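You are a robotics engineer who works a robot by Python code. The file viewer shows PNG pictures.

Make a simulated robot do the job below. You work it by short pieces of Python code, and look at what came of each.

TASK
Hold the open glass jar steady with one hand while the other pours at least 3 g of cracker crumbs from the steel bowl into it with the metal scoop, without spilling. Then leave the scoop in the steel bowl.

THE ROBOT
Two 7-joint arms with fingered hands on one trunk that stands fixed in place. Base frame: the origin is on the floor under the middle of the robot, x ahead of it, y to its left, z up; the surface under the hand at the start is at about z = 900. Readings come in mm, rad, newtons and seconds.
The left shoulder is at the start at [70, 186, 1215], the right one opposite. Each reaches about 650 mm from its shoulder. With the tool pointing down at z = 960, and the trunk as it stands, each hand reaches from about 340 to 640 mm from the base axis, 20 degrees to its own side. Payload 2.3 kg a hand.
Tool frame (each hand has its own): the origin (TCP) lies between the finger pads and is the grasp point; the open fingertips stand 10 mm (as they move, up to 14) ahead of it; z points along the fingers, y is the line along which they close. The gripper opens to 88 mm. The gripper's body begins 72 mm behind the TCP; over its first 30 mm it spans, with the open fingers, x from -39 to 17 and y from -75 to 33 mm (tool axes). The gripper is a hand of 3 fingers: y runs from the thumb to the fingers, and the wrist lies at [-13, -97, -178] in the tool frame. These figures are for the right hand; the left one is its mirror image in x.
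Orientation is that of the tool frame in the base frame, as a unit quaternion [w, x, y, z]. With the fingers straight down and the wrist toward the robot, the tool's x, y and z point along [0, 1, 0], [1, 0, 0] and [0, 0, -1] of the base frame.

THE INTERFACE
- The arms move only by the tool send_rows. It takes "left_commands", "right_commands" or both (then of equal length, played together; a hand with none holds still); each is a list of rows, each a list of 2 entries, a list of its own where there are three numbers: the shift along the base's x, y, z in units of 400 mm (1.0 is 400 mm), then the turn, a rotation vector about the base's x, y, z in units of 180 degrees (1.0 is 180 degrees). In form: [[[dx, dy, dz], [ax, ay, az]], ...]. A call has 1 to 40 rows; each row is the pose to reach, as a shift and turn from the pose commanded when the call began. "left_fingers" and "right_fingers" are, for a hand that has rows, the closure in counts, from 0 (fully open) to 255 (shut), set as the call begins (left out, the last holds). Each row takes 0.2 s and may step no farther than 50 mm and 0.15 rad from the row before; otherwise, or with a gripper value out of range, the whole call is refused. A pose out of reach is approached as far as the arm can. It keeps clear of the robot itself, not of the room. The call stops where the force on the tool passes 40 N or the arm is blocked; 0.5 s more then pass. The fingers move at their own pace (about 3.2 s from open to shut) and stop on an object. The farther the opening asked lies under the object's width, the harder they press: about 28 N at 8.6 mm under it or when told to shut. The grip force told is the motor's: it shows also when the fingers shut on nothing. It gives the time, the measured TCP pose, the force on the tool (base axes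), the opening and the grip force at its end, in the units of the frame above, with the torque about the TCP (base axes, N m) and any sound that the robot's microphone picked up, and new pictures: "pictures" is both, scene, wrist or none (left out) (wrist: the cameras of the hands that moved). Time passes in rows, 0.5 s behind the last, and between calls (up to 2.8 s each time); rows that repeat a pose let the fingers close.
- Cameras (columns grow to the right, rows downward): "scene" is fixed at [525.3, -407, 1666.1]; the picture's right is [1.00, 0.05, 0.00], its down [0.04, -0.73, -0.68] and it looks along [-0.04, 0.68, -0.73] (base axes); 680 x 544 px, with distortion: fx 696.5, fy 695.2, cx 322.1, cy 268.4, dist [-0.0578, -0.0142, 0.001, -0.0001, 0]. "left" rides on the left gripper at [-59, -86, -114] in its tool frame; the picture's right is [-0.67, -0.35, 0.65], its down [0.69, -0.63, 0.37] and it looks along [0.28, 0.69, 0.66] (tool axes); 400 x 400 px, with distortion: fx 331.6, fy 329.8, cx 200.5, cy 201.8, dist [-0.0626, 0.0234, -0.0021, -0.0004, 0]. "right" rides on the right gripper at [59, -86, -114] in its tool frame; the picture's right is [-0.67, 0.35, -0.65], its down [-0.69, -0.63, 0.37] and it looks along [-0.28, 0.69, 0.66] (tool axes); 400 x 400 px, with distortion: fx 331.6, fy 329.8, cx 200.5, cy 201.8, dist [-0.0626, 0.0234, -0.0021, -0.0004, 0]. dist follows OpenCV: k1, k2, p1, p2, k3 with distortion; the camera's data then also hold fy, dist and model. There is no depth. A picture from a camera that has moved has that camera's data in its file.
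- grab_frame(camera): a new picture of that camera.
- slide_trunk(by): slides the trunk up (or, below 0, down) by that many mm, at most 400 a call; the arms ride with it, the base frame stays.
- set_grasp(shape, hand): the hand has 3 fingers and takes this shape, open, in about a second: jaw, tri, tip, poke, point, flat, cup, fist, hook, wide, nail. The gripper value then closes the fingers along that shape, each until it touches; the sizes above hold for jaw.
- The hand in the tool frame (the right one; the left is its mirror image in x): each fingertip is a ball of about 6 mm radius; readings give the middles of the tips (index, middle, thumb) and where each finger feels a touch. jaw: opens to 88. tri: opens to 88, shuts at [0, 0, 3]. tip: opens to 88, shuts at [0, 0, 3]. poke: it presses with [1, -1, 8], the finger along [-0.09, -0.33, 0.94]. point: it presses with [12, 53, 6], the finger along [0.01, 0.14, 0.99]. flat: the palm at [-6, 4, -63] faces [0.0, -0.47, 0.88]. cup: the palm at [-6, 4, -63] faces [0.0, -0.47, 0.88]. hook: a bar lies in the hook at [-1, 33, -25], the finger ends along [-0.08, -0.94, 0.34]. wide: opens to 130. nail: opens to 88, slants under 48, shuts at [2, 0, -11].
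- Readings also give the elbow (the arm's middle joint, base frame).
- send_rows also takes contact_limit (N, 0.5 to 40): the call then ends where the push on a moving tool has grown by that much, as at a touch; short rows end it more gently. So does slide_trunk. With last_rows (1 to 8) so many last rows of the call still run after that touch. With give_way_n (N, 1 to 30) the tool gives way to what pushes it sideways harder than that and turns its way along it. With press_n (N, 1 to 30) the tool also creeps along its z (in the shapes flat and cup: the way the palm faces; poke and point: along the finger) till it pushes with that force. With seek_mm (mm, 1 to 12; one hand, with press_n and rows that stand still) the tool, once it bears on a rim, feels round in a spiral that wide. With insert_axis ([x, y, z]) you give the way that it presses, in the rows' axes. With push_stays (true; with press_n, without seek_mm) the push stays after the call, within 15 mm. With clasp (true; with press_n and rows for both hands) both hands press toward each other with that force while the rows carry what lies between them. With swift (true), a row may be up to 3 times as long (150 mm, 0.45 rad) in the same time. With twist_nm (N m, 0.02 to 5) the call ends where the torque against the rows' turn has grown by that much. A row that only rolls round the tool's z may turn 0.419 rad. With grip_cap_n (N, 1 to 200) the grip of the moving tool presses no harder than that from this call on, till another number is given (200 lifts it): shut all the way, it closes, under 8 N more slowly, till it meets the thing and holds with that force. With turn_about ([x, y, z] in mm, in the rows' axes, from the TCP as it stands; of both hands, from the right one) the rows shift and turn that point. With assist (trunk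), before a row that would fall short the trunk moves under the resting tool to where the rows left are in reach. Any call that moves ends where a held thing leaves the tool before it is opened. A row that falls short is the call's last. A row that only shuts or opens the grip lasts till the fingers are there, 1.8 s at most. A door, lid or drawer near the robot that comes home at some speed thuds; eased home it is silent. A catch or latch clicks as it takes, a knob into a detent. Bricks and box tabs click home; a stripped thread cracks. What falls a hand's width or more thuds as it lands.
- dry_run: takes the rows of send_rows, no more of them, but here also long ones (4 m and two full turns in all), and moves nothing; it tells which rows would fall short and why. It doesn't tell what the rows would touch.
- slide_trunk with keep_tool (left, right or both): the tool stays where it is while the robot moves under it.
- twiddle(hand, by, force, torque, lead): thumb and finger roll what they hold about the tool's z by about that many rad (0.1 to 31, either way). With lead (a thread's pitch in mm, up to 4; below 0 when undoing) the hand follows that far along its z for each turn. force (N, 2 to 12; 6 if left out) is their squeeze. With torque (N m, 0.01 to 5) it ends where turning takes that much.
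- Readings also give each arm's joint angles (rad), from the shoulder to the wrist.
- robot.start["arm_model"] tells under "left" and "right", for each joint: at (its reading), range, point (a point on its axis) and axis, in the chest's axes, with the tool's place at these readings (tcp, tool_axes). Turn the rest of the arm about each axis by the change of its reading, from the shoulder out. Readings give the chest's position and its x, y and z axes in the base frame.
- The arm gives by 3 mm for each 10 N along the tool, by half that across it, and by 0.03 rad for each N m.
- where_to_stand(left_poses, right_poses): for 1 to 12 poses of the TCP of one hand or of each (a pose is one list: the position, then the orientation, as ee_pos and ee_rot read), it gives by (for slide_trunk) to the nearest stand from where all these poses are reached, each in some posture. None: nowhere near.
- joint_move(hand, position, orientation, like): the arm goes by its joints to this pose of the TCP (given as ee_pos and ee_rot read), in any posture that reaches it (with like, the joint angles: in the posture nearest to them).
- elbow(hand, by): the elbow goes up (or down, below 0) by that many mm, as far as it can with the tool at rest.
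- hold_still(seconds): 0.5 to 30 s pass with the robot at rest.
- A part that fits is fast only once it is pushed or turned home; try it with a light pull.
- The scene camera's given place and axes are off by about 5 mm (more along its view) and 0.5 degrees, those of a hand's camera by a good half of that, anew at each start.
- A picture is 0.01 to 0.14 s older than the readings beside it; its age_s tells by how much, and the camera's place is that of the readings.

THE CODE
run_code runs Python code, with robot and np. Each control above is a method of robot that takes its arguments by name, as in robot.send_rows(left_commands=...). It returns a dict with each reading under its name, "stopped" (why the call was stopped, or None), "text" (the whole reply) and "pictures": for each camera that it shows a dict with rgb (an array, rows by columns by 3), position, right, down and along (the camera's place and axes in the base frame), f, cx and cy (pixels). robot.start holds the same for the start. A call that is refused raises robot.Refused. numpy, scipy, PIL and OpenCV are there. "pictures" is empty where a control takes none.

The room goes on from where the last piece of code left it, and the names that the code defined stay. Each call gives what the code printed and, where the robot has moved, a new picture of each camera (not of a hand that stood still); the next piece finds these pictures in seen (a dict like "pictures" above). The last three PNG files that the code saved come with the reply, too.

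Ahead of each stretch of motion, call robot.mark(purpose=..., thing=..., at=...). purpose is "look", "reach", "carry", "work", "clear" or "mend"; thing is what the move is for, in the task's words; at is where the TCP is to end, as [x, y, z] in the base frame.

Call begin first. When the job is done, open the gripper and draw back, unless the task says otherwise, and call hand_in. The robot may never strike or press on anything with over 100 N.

Request:
begin()

```text
The code runs in /workdir/runs/start0.
clock: 0.0
left_ee_pos: [387.0, 217.8, 1240.8]
left_ee_rot: [0.0, 0.707, 0.707, 0.0]
left_wrist_force: [-0.1, 0.4, -0.2]
left_wrist_torque: [-0.02, 0.0, -0.05]
left_gripper_width: 87.8
left_gripper_force: 0.1
left_shape: jaw
left_fingertips: [[-5.2, 49.4, 1.6], [8.5, 49.7, 3.4], [-0.4, -50.2, 1.1]]
left_joint angles: [2.939, 0.874, 0.756, 1.866, 1.944, 1.251, -2.396]
left_elbow: [117.4, 351.7, 1369.9]
right_ee_pos: [457.2, -108.1, 1228.3]
right_ee_rot: [0.0, 0.707, 0.707, -0.002]
right_wrist_force: [0.3, 0.6, -0.4]
right_wrist_torque: [0.02, -0.01, -0.01]
right_gripper_width: 87.6
right_gripper_force: 0.1
right_shape: jaw
right_fingertips: [[5.0, 49.2, 2.0], [-9.7, 50.0, 2.9], [-0.3, -49.9, 1.4]]
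right_joint angles: [2.848, 0.087, 0.379, 1.532, -0.515, -0.782, 0.545]
right_elbow: [155.6, -198.5, 1426.3]
trunk travel left (down, up): [-773.0, 67.0]
chest position: [4.0, 1.7, 1215.1]
chest axes: [[1.0, 0.0, -0.0038], [0.0, 1.0, -0.0014], [0.0038, 0.0014, 1.0]]
at 0 s; pictures: scene, right, left
```

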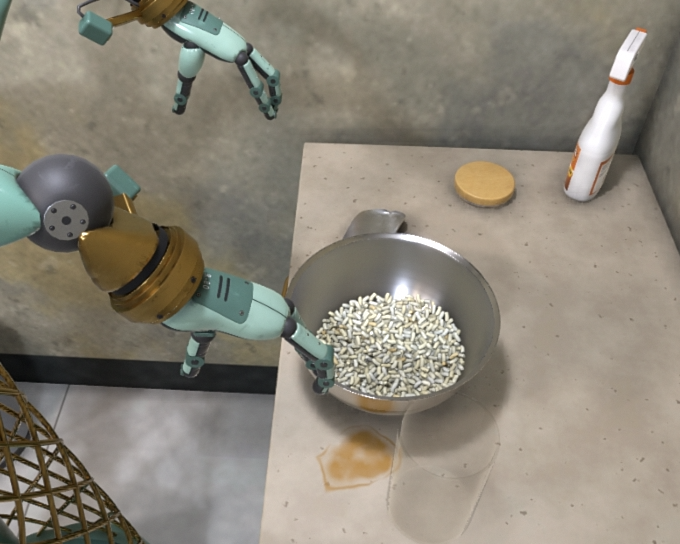

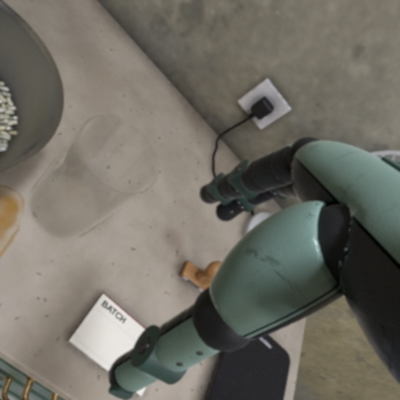

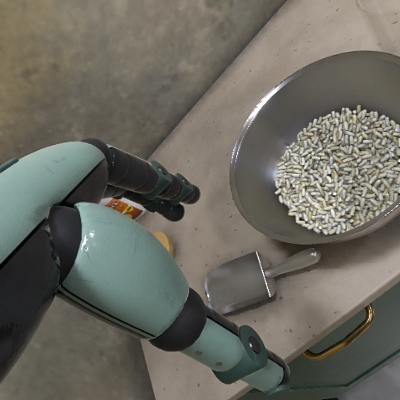

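```python
import numpy as np, cv2, json
from PIL import Image
S=robot.start
print(S.keys())
for k,p in S['pictures'].items():
    print(k,{a:(b if a!='rgb' else b.shape) for a,b in p.items()})
print(S['arm_model'])
P0=S['pictures']
def up(p,name,box=None,s=2):
    im=Image.fromarray(p['rgb'] if isinstance(p,dict) else p)
    if box: im=im.crop(box)
    im=im.resize((int(im.width*s),int(im.height*s)),Image.BICUBIC); im.save(name)
up(P0['scene'],'s.png',s=2); up(P0['left'],'l.png',s=3); up(P0['right'],'r.png',s=3)
```

```text
dict_keys(['stopped', 'text', 'clock', 'left_ee_pos', 'left_ee_rot', 'left_wrist_force', 'left_wrist_torque', 'left_gripper_width', 'left_gripper_force', 'left_shape', 'left_fingertips', 'left_joint angles', 'left_elbow', 'right_ee_pos', 'right_ee_rot', 'right_wrist_force', 'right_wrist_torque', 'right_gripper_width', 'right_gripper_force', 'right_shape', 'right_fingertips', 'right_joint angles', 'right_elbow', 'trunk travel left (down, up)', 'chest position', 'chest axes', 'pictures', 'arm_model'])
scene {'position': array([ 525.3, -407. , 1666.1]), 'right': array([0.9985, 0.0549, 0.    ]), 'down': array([ 0.0402, -0.7315, -0.6806]), 'along': array([-0.0374,  0.6796, -0.7326]), 'f': 696.5, 'cx': 322.1, 'cy': 268.4, 'fy': 695.2, 'dist': array([-0.0578, -0.0142,  0.001 , -0.0001,  0.    ]), 'model': 'radial', 'age_s': 0.05, 'rgb': (544, 680, 3)}
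right {'position': array([ 370.1,  -49.6, 1343.8]), 'right': array([ 0.3481, -0.6697,  0.656 ]), 'down': array([-0.6305, -0.6852, -0.3647]), 'along': array([ 0.6937, -0.2866, -0.6608]), 'f': 331.6, 'cx': 200.5, 'cy': 201.8, 'fy': 329.8, 'dist': array([-0.0626,  0.0234, -0.0021, -0.0004,  0.    ]), 'model': 'radial', 'age_s': 0.027, 'rgb': (400, 400, 3)}
left {'position': array([ 302.7,  159.5, 1354.6]), 'right': array([-0.3503, -0.6703, -0.6542]), 'down': array([-0.6293,  0.6857, -0.3656]), 'along': array([ 0.6937,  0.2836, -0.6621]), 'f': 331.6, 'cx': 200.5, 'cy': 201.8, 'fy': 329.8, 'dist': array([-0.0626,  0.0234, -0.0021, -0.0004,  0.    ]), 'model': 'radial', 'age_s': 0.024, 'rgb': (400, 400, 3)}
{'left': {'at': [2.93896, 0.87441, 0.75555, 1.86523, 1.94377, 1.2507, -2.39669], 'range': [[-1.15192, 2.96706], [-0.40143, 2.56563], [-2.56563, 2.56563], [0.03491, 2.51327], [-2.86234, 2.86234], [-2.00713, 2.00713], [-3.00197, 3.00197]], 'point': [[65.3, 130.5, 0.2], [65.3, 184.2, 0.2], [74.0, 236.8, 43.5], [113.1, 349.4, 152.9], [171.8, 319.9, 180.9], [278.8, 227.4, 205.7], [312.2, 227.5, 162.0]], 'axis': [[0.0, -1.0, -0.0014], [-0.9803, -0.0003, 0.1975], [-0.1267, -0.7663, -0.6298], [0.5619, 0.4678, -0.6822], [-0.7455, 0.6438, -0.1726], [0.5386, 0.7344, 0.4131], [-0.6073, -0.0016, 0.7945]], 'slides': [False, False, False, False, False, False, False], 'tcp': [376.9, 215.1, 28.5], 'tool_axes': [[0.0, 1.0, 0.002], [1.0, 0.0, 0.0068], [0.0068, 0.002, -1.0]]}, 'right': {'at': [2.84785, 0.08779, 0.37839, 1.53222, -0.51452, -0.78173, 0.54402], 'range': [[-1.15192, 2.96706], [-0.40143, 2.56563], [-2.56563, 2.56563], [0.03491, 2.51327], [-2.86234, 2.86234], [-2.00713, 2.00713], [-3.00197, 3.00197]], 'point': [[65.3, -133.9, -0.2], [65.3, -187.6, -0.3], [84.9, -193.8, 65.2], [151.2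, -199.5, 212.7], [218.5, -177.3, 221.5], [349.2, -124.9, 193.2], [382.6, -124.8, 149.5]], 'axis': [[0.0, -1.0, -0.0014], [0.9583, 0.0004, -0.2859], [0.2848, -0.089, 0.9544], [-0.3307, 0.9254, 0.185], [0.91, 0.3647, -0.1972], [0.4109, -0.8564, 0.3126], [0.6073, 0.0013, -0.7945]], 'slides': [False, False, False, False, False, False, False], 'tcp': [447.3, -111.9, 16.1], 'tool_axes': [[0.0003, 1.0, 0.0019], [1.0, -0.0003, 0.0068], [0.0068, 0.0019, -1.0]]}}
at 0 s; pictures: s.png, l.png, r.png
```

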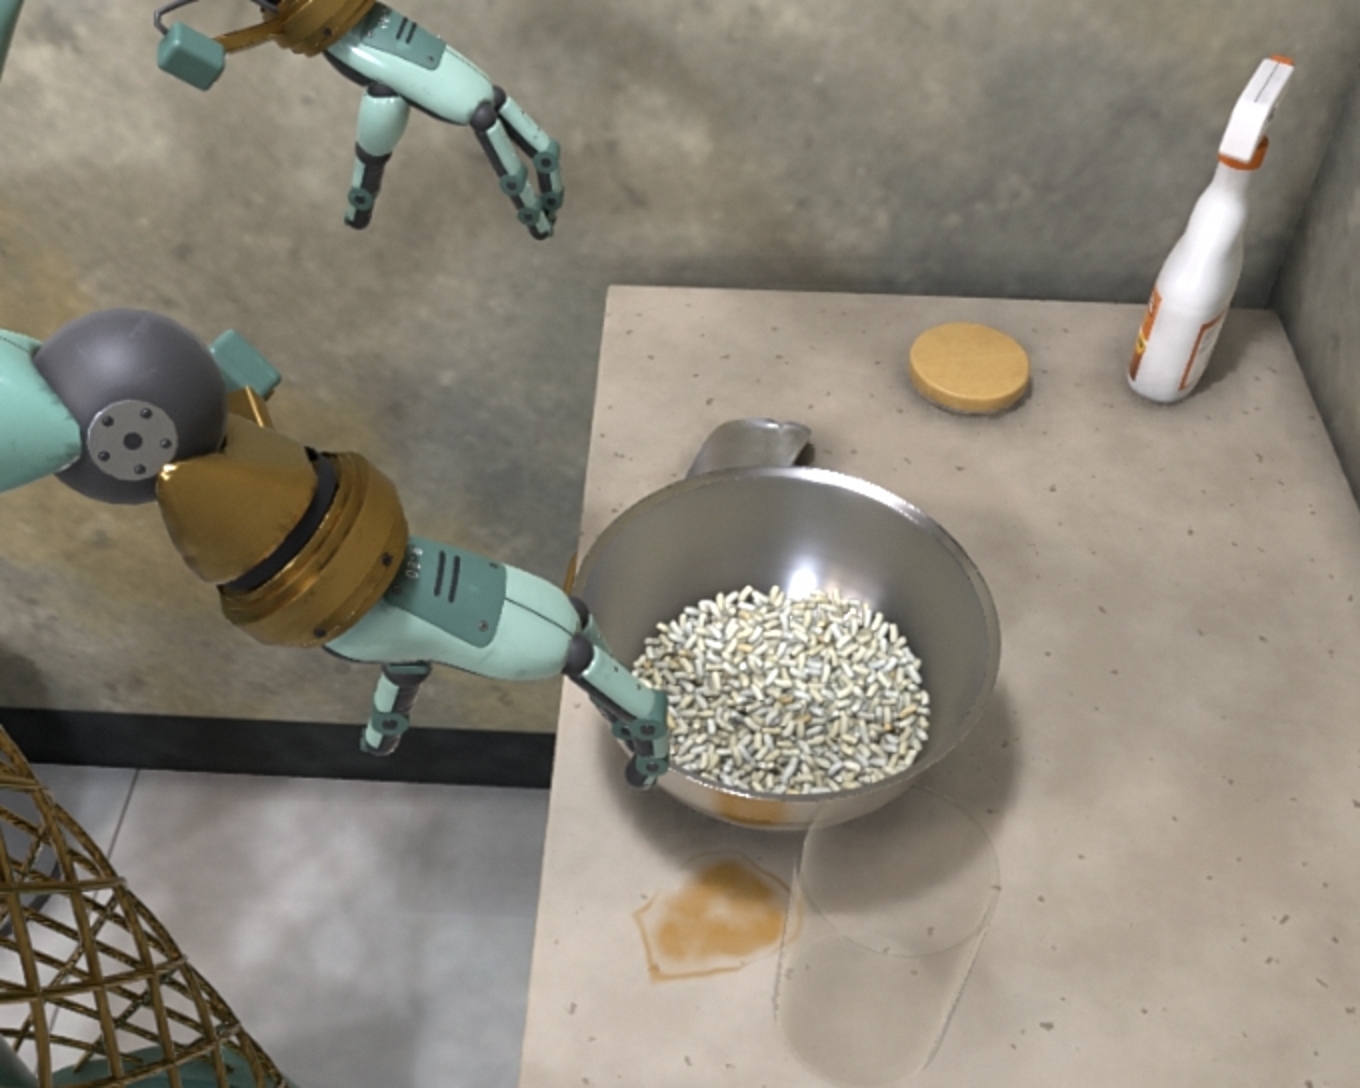

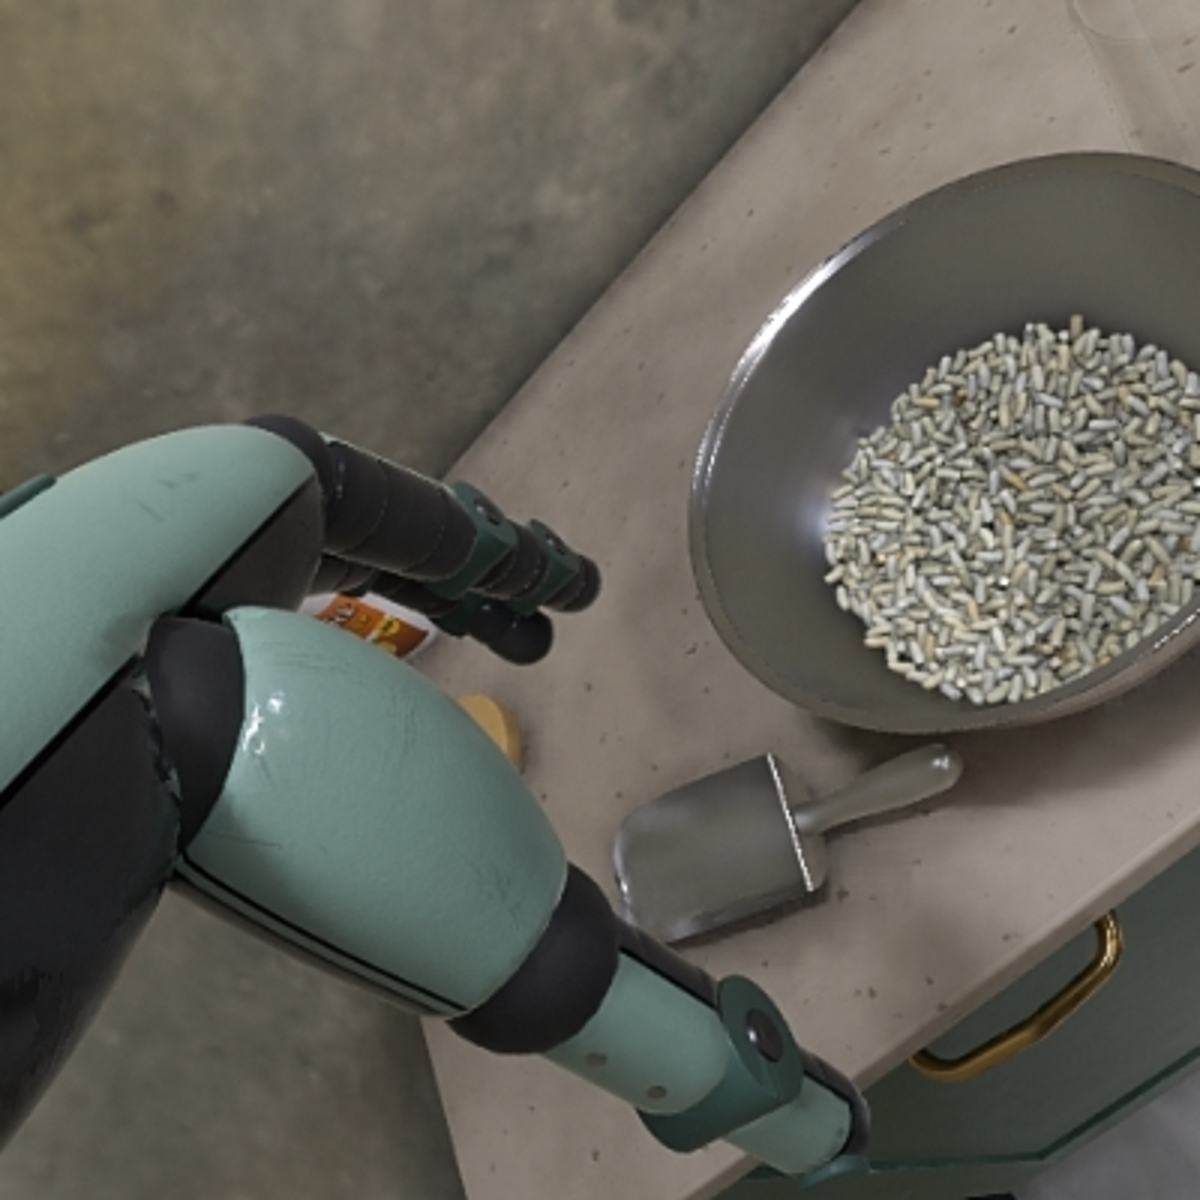

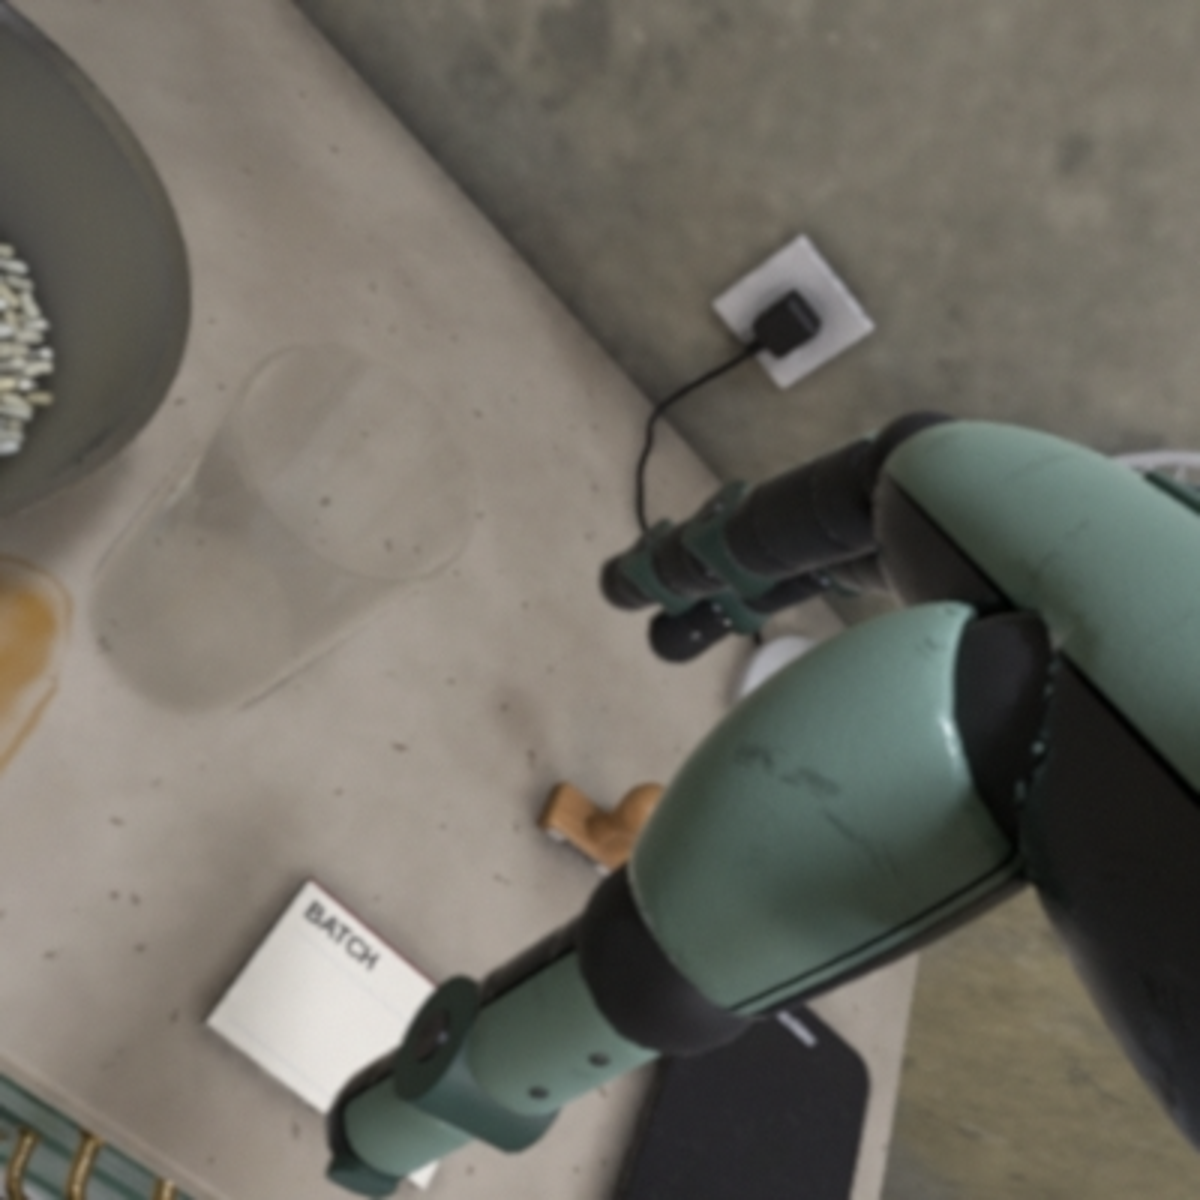

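```python
from scipy.spatial.transform import Rotation as Rot
from scipy.optimize import least_squares
def Kof(p): return np.array([[p['f'],0,p['cx']],[0,p['fy'],p['cy']],[0,0,1.]])
def Rof(p): return np.array([p['right'],p['down'],p['along']])
def ray(p,uv):
    n=cv2.undistortPoints(np.array(uv,float).reshape(-1,1,2),Kof(p),np.array(p['dist'])).reshape(-1,2)
    d=np.c_[n,np.ones(len(n))]@Rof(p); d/=np.linalg.norm(d,axis=1)[:,None]
    return d if np.ndim(uv)>1 else d[0]
def onz(p,uv,z):
    d=ray(p,uv); o=np.array(p['position'])
    return o+d*((z-o[2])/d[...,2])[...,None]
def proj(p,X):
    X=np.array(X,float); c=(X.reshape(-1,3)-p['position'])@Rof(p).T
    uv,_=cv2.projectPoints(c,np.zeros(3),np.zeros(3),Kof(p),np.array(p['dist']))
    uv=uv.reshape(-1,2); return uv if X.ndim>1 else uv[0]
def tri(obs):
    A=np.zeros((3,3));b=np.zeros(3)
    for p,uv in obs:
        d=ray(p,uv);M=np.eye(3)-np.outer(d,d);A+=M;b+=M@p['position']
    X=np.linalg.solve(A,b)
    return X,[np.round(proj(p,X)-uv,1) for p,uv in obs]
np.set_printoptions(precision=2,suppress=True)
sc,L,R=P0['scene'],P0['left'],P0['right']
def avg(cam,n=6):
    fr=[robot.grab_frame(camera=cam) for i in range(n)]
    ps=[f['pictures'][cam] for f in fr]
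    p=dict(ps[-1]); p['rgbf']=np.mean([q['rgb'].astype(float) for q in ps],0); p['rgb']=p['rgbf'].round().astype(np.uint8)
    return p,fr[-1]
scA,f=avg('scene'); print(f['text'])
LA,_=avg('left'); RA,_=avg('right')
def enh(p,name,box,s,lo=None,hi=None):
    a=p.get('rgbf',p['rgb']).astype(np.float32)[box[1]:box[3],box[0]:box[2]]
    a=cv2.resize(a,None,fx=s,fy=s,interpolation=cv2.INTER_CUBIC)
    if lo is None: lo,hi=np.percentile(a,[1,99.5])
    a=np.clip((a-lo)/(hi-lo)*255,0,255).astype(np.uint8)
    Image.fromarray(a).save(name)
enh(scA,'s.png',(360,374,530,544),6,90,190)
enh(RA,'r.png',(10,90,180,260),6,100,175)
enh(LA,'l.png',(185,220,345,340),8,40,200)
```

```text
taken
at 0 s; pictures: s.png, r.png, l.png
```

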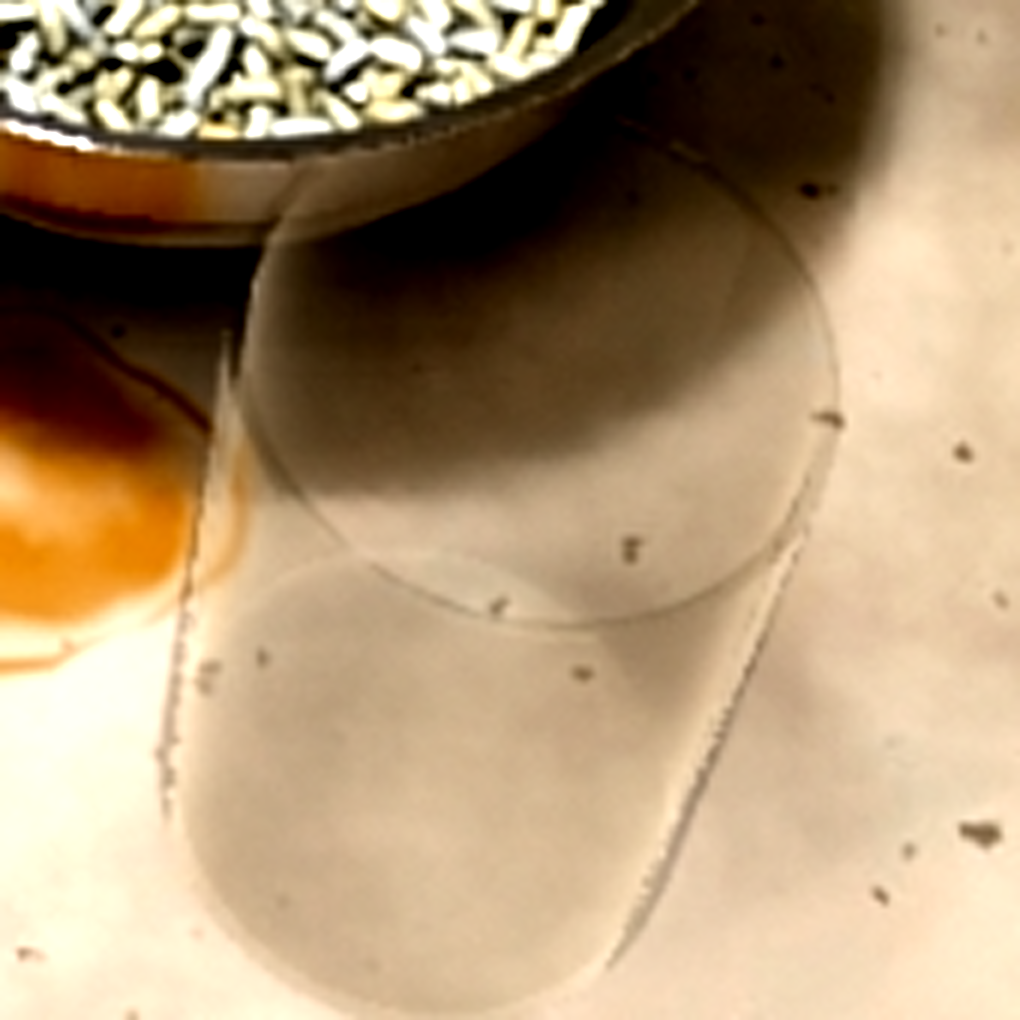

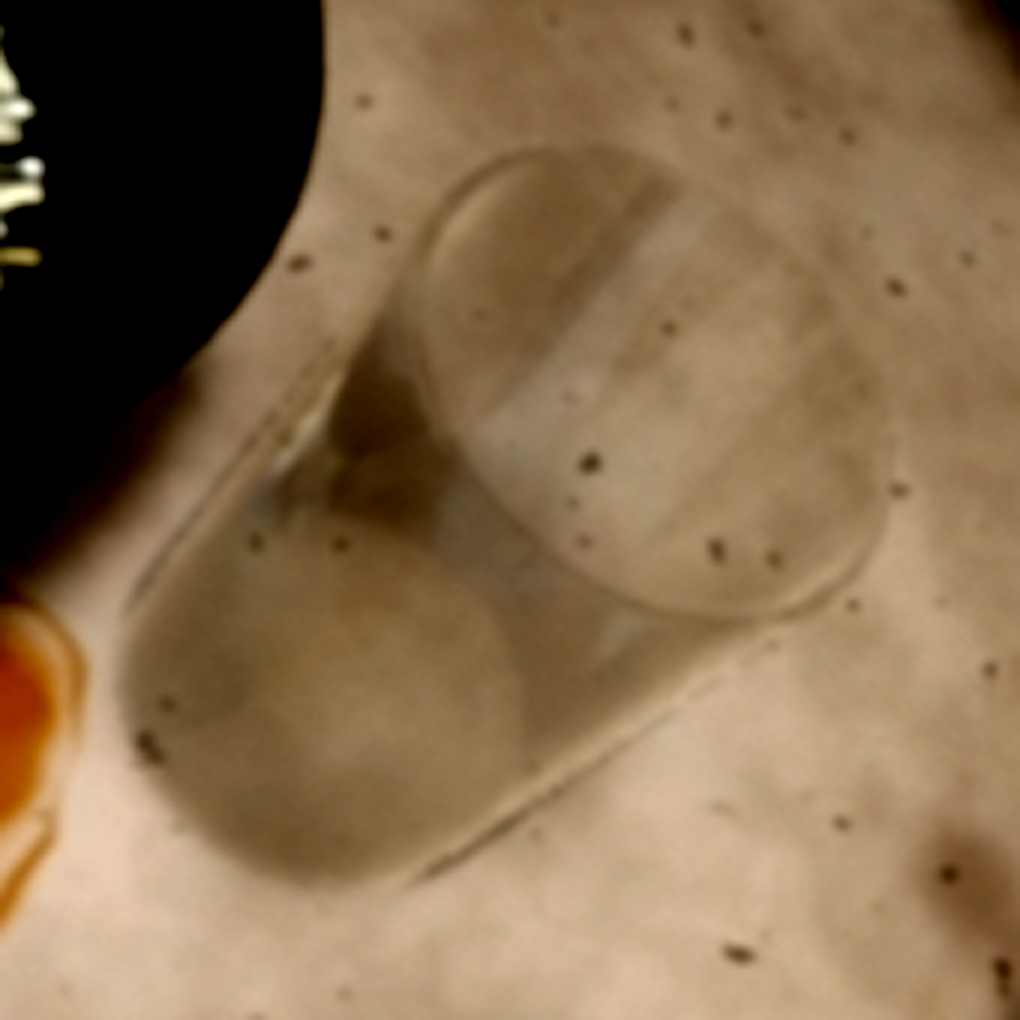

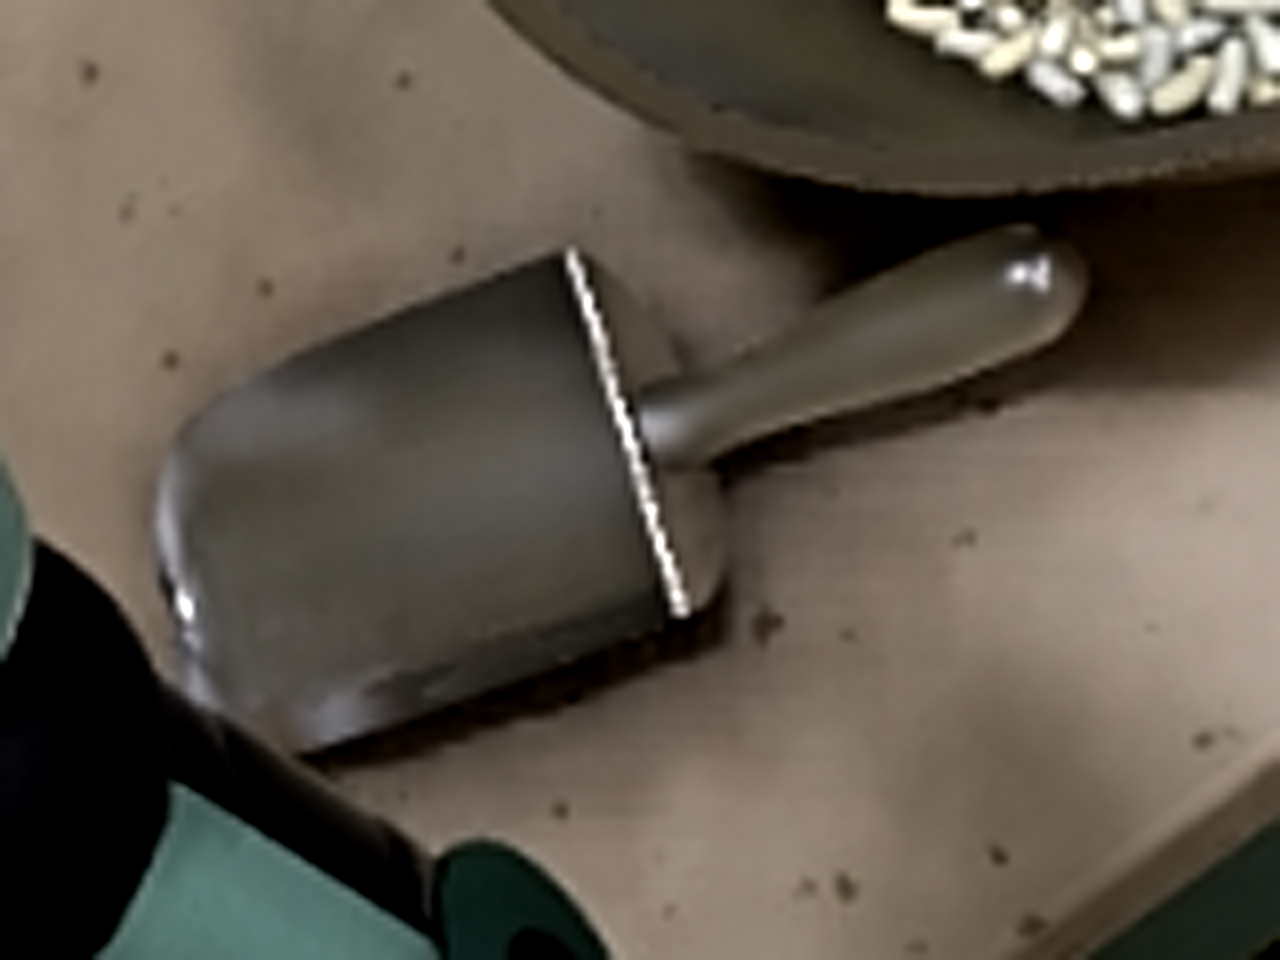

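```python
def rect(p,z,xr=(380,860),yr=(-330,520),s=1.5):
    xs=np.arange(xr[1],xr[0],-1/s); ys=np.arange(yr[1],yr[0],-1/s)
    Y,X=np.meshgrid(ys,xs); Pp=np.c_[X.ravel(),Y.ravel(),np.full(X.size,z)]
    c=(Pp-p['position'])@Rof(p).T; n=c[:,:2]/c[:,2:]
    k1,k2,p1,p2,k3=p['dist']; r2=(n**2).sum(1)
    xd=n[:,0]*(1+k1*r2+k2*r2**2)+2*p1*n[:,0]*n[:,1]+p2*(r2+2*n[:,0]**2)
    yd=n[:,1]*(1+k1*r2+k2*r2**2)+p1*(r2+2*n[:,1]**2)+2*p2*n[:,0]*n[:,1]
    u=(xd*p['f']+p['cx']).reshape(X.shape).astype(np.float32); v=(yd*p['fy']+p['cy']).reshape(X.shape).astype(np.float32)
    bad=((r2>1.2)|(c[:,2]<0)).reshape(X.shape); u[bad]=-10
    return cv2.remap(p['rgb'],u,v,cv2.INTER_CUBIC)
def grid(im,xr,yr,s,step=50):
    im=im.copy()
    for x in range(int(np.ceil(xr[0]/step))*step,xr[1],step):
        r=int((xr[1]-x)*s); cv2.line(im,(0,r),(12,r),(255,255,0),1); cv2.putText(im,str(x),(14,r+4),0,0.4,(255,255,0),1)
        for y in range(int(np.ceil(yr[0]/step))*step,yr[1],step):
            c=int((yr[1]-y)*s); cv2.drawMarker(im,(c,r),(255,255,0),0,5,1)
    for y in range(int(np.ceil(yr[0]/step))*step,yr[1],step):
        c=int((yr[1]-y)*s); cv2.putText(im,str(y),(c-10,12),0,0.4,(255,255,0),1)
    return im
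for p,n in((scA,'s'),(LA,'l'),(RA,'r')):
    Image.fromarray(grid(rect(p,900),(380,860),(-330,520),1.5)).save(n+'.png')
```

```text
at 0 s; pictures: s.png, l.png, r.png
```

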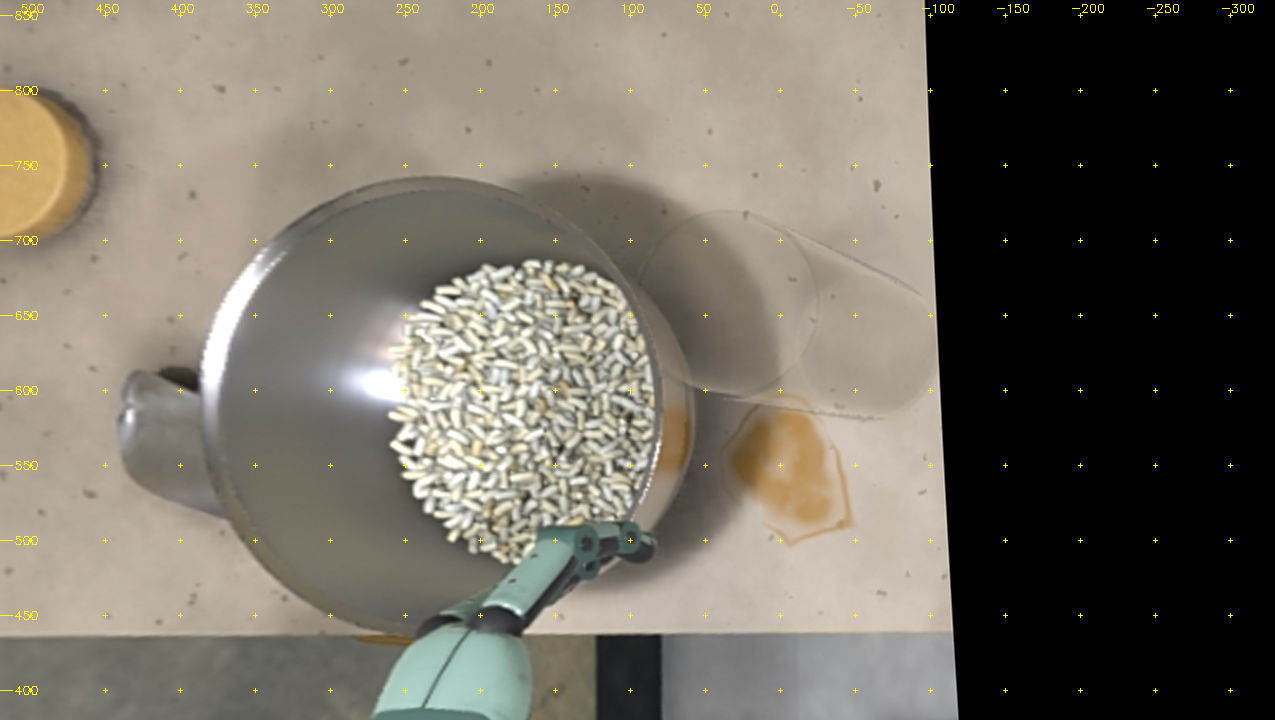

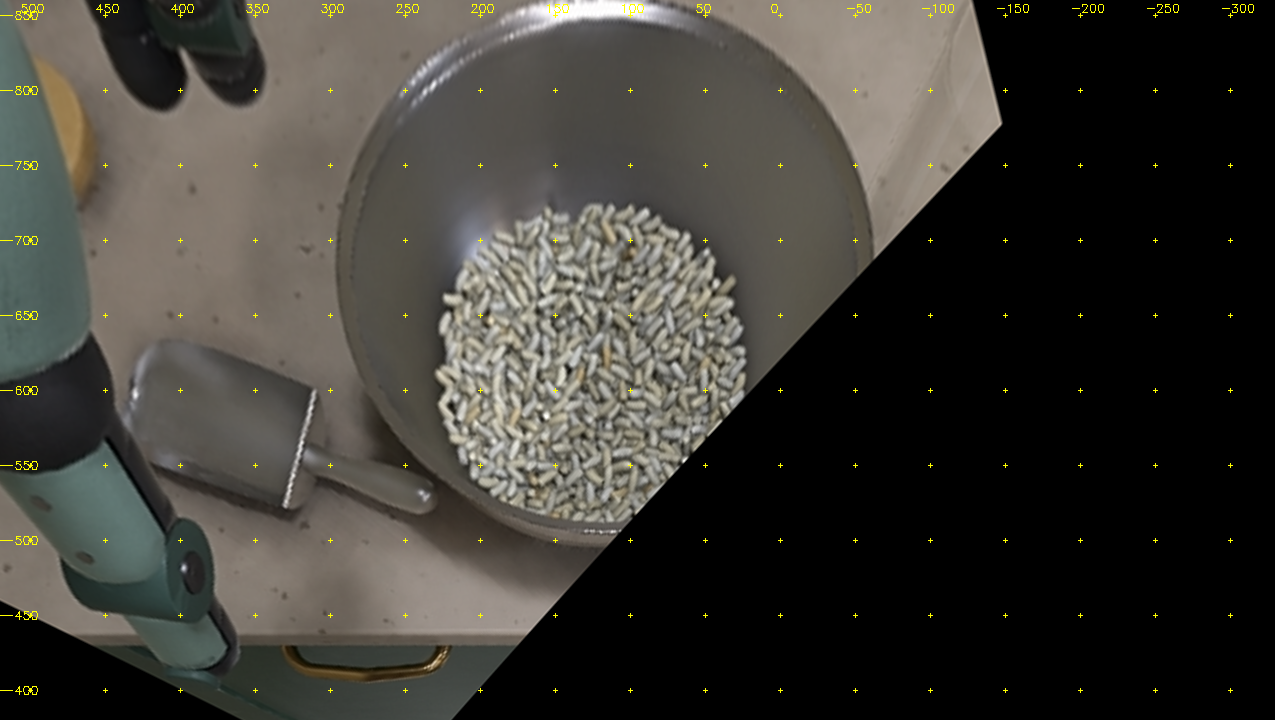

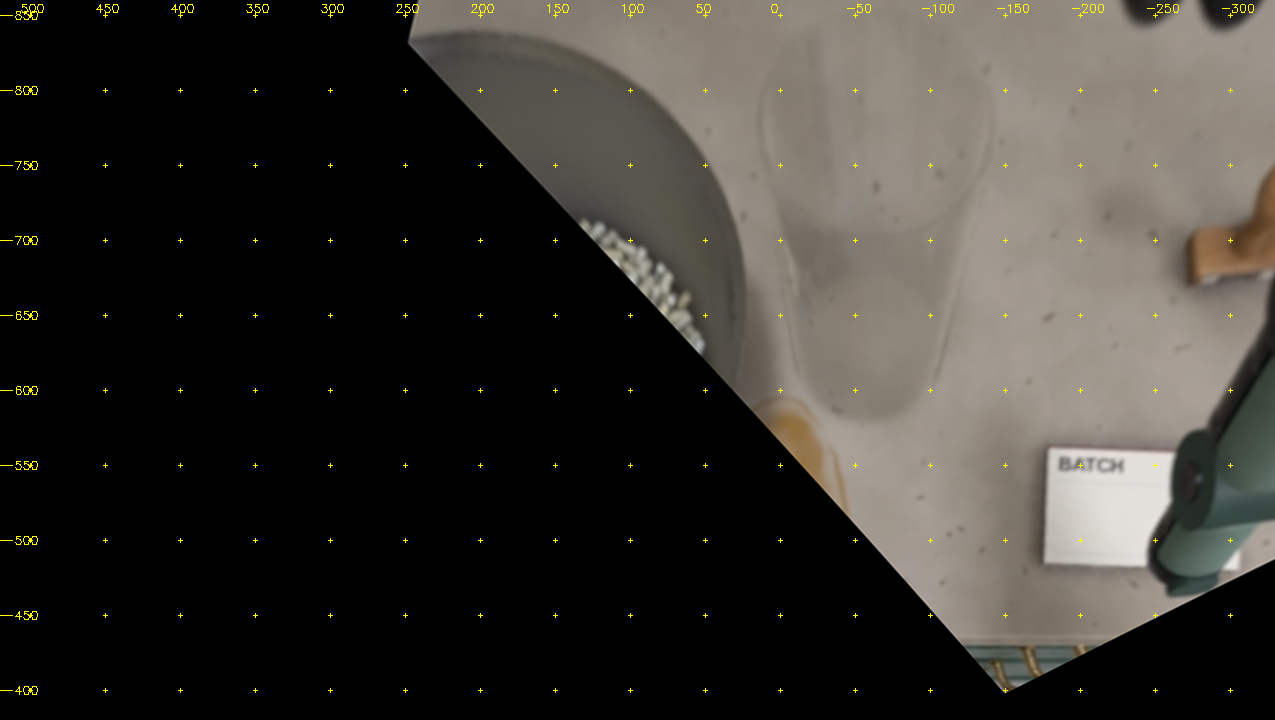

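```python
def px(pts,box,s): return (np.array(pts,float)+0.5)/s-0.5+np.array(box[:2])
def fitcirc(obs,x0):
    def res(x):
        return np.concatenate([np.linalg.norm(onz(p,uv,x[2])[:,:2]-x[:2],axis=1)-x[3] for p,uv in obs])
    r=least_squares(res,x0); return r.x,r.fun
js=px([(838,400),(800,265),(700,160),(620,122),(270,240),(243,370),(280,480),(400,583),(560,627),(700,600),(800,510)],(360,374),6)
jr=px([(545,150),(450,200),(412,300),(450,440),(560,560),(700,612),(820,600),(885,510),(870,370),(650,165)],(10,90),6)
print('jar top',fitcirc([(sc,js),(R,jr)],[628,-59,1063,49]))
bs=px([(999,640),(960,550),(900,497),(790,466),(700,477),(620,520),(578,580),(700,781),(790,800),(880,783),(960,730)],(0,0),2)
bl=px([(688,520),(720,400),(800,280),(900,205),(1000,165),(1100,152),(1180,165),(720,640),(800,708),(920,735)],(0,0),3)
br=px([(190,300),(165,185),(100,80),(40,10),(160,400)],(0,0),3)
print('bowl',fitcirc([(sc,bs),(L,bl),(R,br)],[577,127,1030,127]))
cs=px([(930,710),(905,635),(850,598),(770,587),(690,608),(645,650),(915,755)],(0,0),2)
cl=px([(825,540),(860,440),(940,365),(1040,325),(1130,335),(1195,375),(865,640),(930,690)],(0,0),3)
cr=px([(50,350),(30,280),(45,400),(15,450)],(0,0),3)
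print('crumbs',fitcirc([(sc,cs),(L,cl),(R,cr)],[577,127,950,90]))
# jar side silhouettes
for p,uv in ((sc,px([(225,350),(190,590),(162,790),(800,540),(720,740),(615,960)],(360,374),6)),(R,px([(330,345),(240,455),(135,600),(720,680),(560,790),(420,880)],(10,90),6))):
    d=ray(p,uv); o=p['position']
    for dd in d:
        c=np.array([629.5,-58.5]); t=((c-o[:2])@dd[:2])/(dd[:2]@dd[:2]); X=o+t*dd
        print(X,np.linalg.norm(X[:2]-c))
enh(scA,'s.png',(330,195,420,250),12,40,230)
enh(LA,'l.png',(220,0,400,260),5,40,220)
```

```text
jar top (array([ 629.98,  -58.16, 1062.15,   48.56]), array([ 0.1 , -0.1 , -0.03, -0.4 , -1.73, -0.49,  0.48, -0.42, -0.57,
       -0.44, -0.74,  0.57,  0.67,  0.87,  0.63,  0.24, -0.78,  1.3 ,
        1.19,  0.3 , -0.67]))
bowl (array([ 579.29,  128.91, 1026.95,  127.94]), array([-1.1 , -3.94, -1.16, -1.47, -3.14, -2.72, -1.24,  1.67,  2.27,
       -0.7 , -2.53,  0.41, -1.76,  1.89,  1.56,  0.76,  0.82,  0.82,
        1.87,  2.41,  3.89, -2.97, -1.93,  1.57,  7.44, -2.71]))
crumbs (array([585.43, 130.18, 948.12,  92.75]), array([-0.54,  1.71, -0.56, -4.95, -1.86,  2.57, -1.32,  1.6 ,  1.98,
        1.04,  2.47,  0.17,  0.29, -1.28,  3.4 , -1.43, -0.91, -1.07,
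       -1.32]))
[ 580.82  -50.91 1046.  ] 49.271926457965606
[581.44 -50.92 959.25] 48.65751873387913
[582.32 -50.94 873.37] 47.78316338995762
[ 674.32  -78.85 1041.8 ] 49.22437768439786
[674.11 -78.72 966.39] 48.973523340638664
[671.36 -77.03 863.11] 45.781860170050415
[ 621.56   -9.15 1009.22] 49.98532884823971
[621.42  -8.77 959.67] 50.37685646693145
[621.99 -10.33 882.21] 48.74968044226337
[ 617.83 -107.99 1021.42] 50.84876531297604
[ 618.05 -107.52  950.9 ] 50.33656277570181
[ 618.83 -105.77  874.95] 48.457216558576754
at 0 s; pictures: s.png, l.png
```

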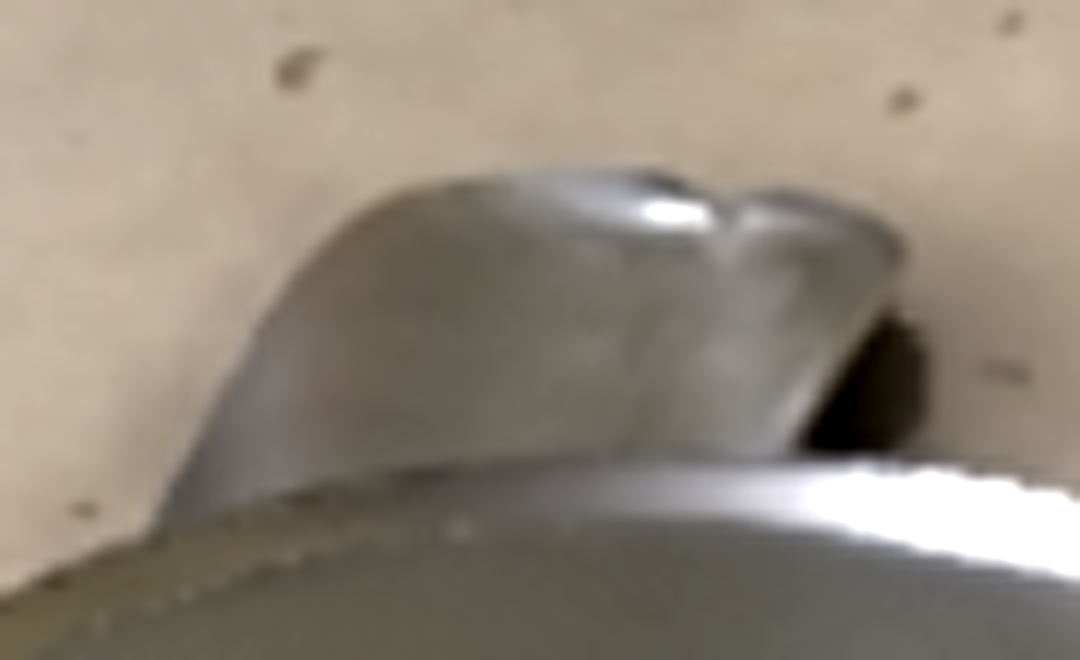

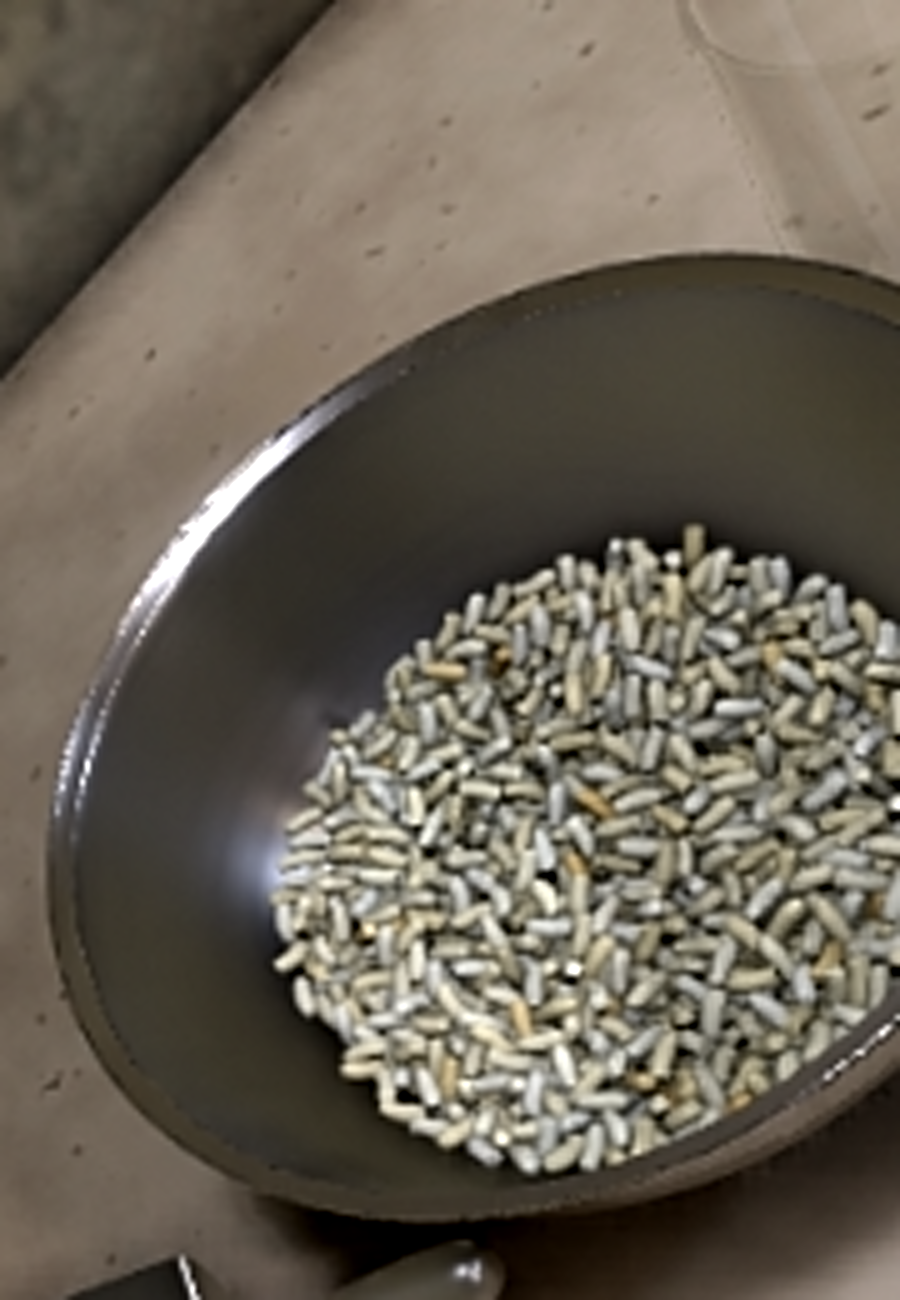

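```python
AM=S['arm_model']
CH0=np.array(S['chest position']); CAX=np.array(S['chest axes']).T
def rv(a,t):
    a=np.array(a,float);a=a/np.linalg.norm(a);Kk=np.array([[0,-a[2],a[1]],[a[2],0,-a[0]],[-a[1],a[0],0]])
    return np.eye(3)+np.sin(t)*Kk+(1-np.cos(t))*Kk@Kk
def fk(h,q,ch=None,full=False):
    m=AM[h]; Rm=np.eye(3); t=np.zeros(3); pts=[];axs=[]
    if ch is None: ch=CH0
    for i in range(7):
        p=np.array(m['point'][i]); pts.append(Rm@p+t); axs.append(Rm@np.array(m['axis'][i]))
        Ri=rv(m['axis'][i],q[i]-m['at'][i]); t=t+Rm@(p-Ri@p); Rm=Rm@Ri
    pos=CAX@(Rm@np.array(m['tcp'])+t)+ch; Rt=CAX@Rm@np.array(m['tool_axes']).T
    if full: return pos,Rt,np.array(pts)@CAX.T+ch,np.array(axs)@CAX.T
    return pos,Rt
def q2R(q): return Rot.from_quat([q[1],q[2],q[3],q[0]]).as_matrix()
def R2q(Rm):
    q=Rot.from_matrix(Rm).as_quat(); return [float(q[3]),float(q[0]),float(q[1]),float(q[2])]
for h in('left','right'):
    print(fk(h,S[h+'_joint angles'],full=True)[:3],S[h+'_ee_pos'])
# specks
def specks(p,thr=7):
    g=p.get('rgbf',p['rgb']).astype(np.float32).mean(2)
    d=cv2.GaussianBlur(g,(0,0),3)-cv2.GaussianBlur(g,(0,0),0.9)
    m=(d==cv2.dilate(d,np.ones((7,7))))&(d>thr)
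    out=[]
    for v,u in zip(*np.nonzero(m)):
        if min(u,v)<7 or v>g.shape[0]-8 or u>g.shape[1]-8: continue
        w=g[v-6:v+7,u-6:u+7]; ring=np.r_[w[0],w[-1],w[:,0],w[:,-1]]
        c=p['rgb'][v-5,u-5].astype(float)
        if ring.std()>5 or not(c[0]>c[1]+4): continue
        ww=np.clip(d[v-2:v+3,u-2:u+3],0,None)**2; yy,xx=np.mgrid[-2:3,-2:3]
        out.append((u+(ww*xx).sum()/ww.sum(),v+(ww*yy).sum()/ww.sum()))
    return np.array(out)
sp={n:specks(p,t) for n,p,t in(('s',scA,4),('l',LA,3.5),('r',RA,2.5))}
W={n:onz(p,sp[n],900) for n,p in(('s',sc),('l',L),('r',R))}
M={}
for n in 'lr':
    M[n]=[]
    for i,w in enumerate(W[n]):
        d=np.linalg.norm(W['s']-w,axis=1); j=d.argmin()
        if d[j]<7 and 440<w[0]<1000 and w[1]<640: M[n].append((i,j)); print(n,w[:2],(W['s'][j]-w)[:2])
```

```text
(array([ 380.84,  216.62, 1241.81]), array([[ 0.,  1.,  0.],
       [ 1., -0.,  0.],
       [ 0.,  0., -1.]]), array([[  69.3 ,  132.2 , 1214.87],
       [  69.3 ,  185.9 , 1214.79],
       [  78.17,  238.54, 1258.01],
       [ 117.68,  351.24, 1367.16],
       [ 176.46,  321.71, 1394.95],
       [ 283.47,  229.13, 1419.41],
       [ 316.69,  229.17, 1375.57]])) [387.0, 217.8, 1240.8]
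(array([ 451.34, -109.92, 1229.75]), array([[ 0.,  1.,  0.],
       [ 1., -0.,  0.],
       [ 0.,  0., -1.]]), array([[  69.3 , -132.2 , 1214.84],
       [  69.3 , -185.9 , 1214.81],
       [  89.14, -191.95, 1280.26],
       [ 155.97, -197.31, 1427.53],
       [ 223.29, -175.04, 1436.06],
       [ 353.85, -122.59, 1407.21],
       [ 387.1 , -122.58, 1363.4 ]])) [457.2, -108.1, 1228.3]
l [797.13 -56.46] [-2.89  3.26]
l [924.82  -6.22] [-5.77  2.62]
l [880.36 -21.78] [-5.22  3.33]
l [895.28   6.1 ] [-4.11  2.95]
l [928.87  30.68] [-6.    2.99]
l [982.7  218.94] [-5.78  1.04]
l [935.8  228.54] [-5.36  1.12]
l [891.9  232.61] [-5.27  0.66]
l [936.97 320.83] [-5.58  0.85]
l [905.68 331.66] [-5.49  0.73]
l [828.74 306.91] [-6.7  0.4]
l [734.01 392.  ] [-3.77 -0.05]
l [692.56 399.66] [-3.03 -0.95]
l [525.59 548.06] [-2.99 -1.2 ]
l [481.51 515.5 ] [-1.9  -0.96]
l [511.82 589.52] [-2.54 -1.49]
r [891.48 162.42] [-4.65 -2.4 ]
r [882.73 109.46] [-2.89 -1.93]
r [925.74  34.22] [-2.87 -0.55]
r [921.6   -2.67] [-2.55 -0.93]
r [892.2   9.5] [-1.04 -0.45]
r [772.96  48.24] [-0.5  -1.05]
r [864.83  -4.42] [-1.57 -0.76]
r [877.22 -18.45] [-2.08 -0.  ]
r [742.97  17.97] [ 0.5  -1.29]
r [793.47 -52.86] [ 0.77 -0.34]
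r [735.42 -63.83] [ 1.76 -0.58]
r [645.03 -19.79] [ 1.51 -2.11]
r [551.98 -95.39] [ 2.93 -0.93]
r [528.46 -93.29] [ 3.56 -1.29]
at 0 s; pictures: none, as the robot has not moved
```

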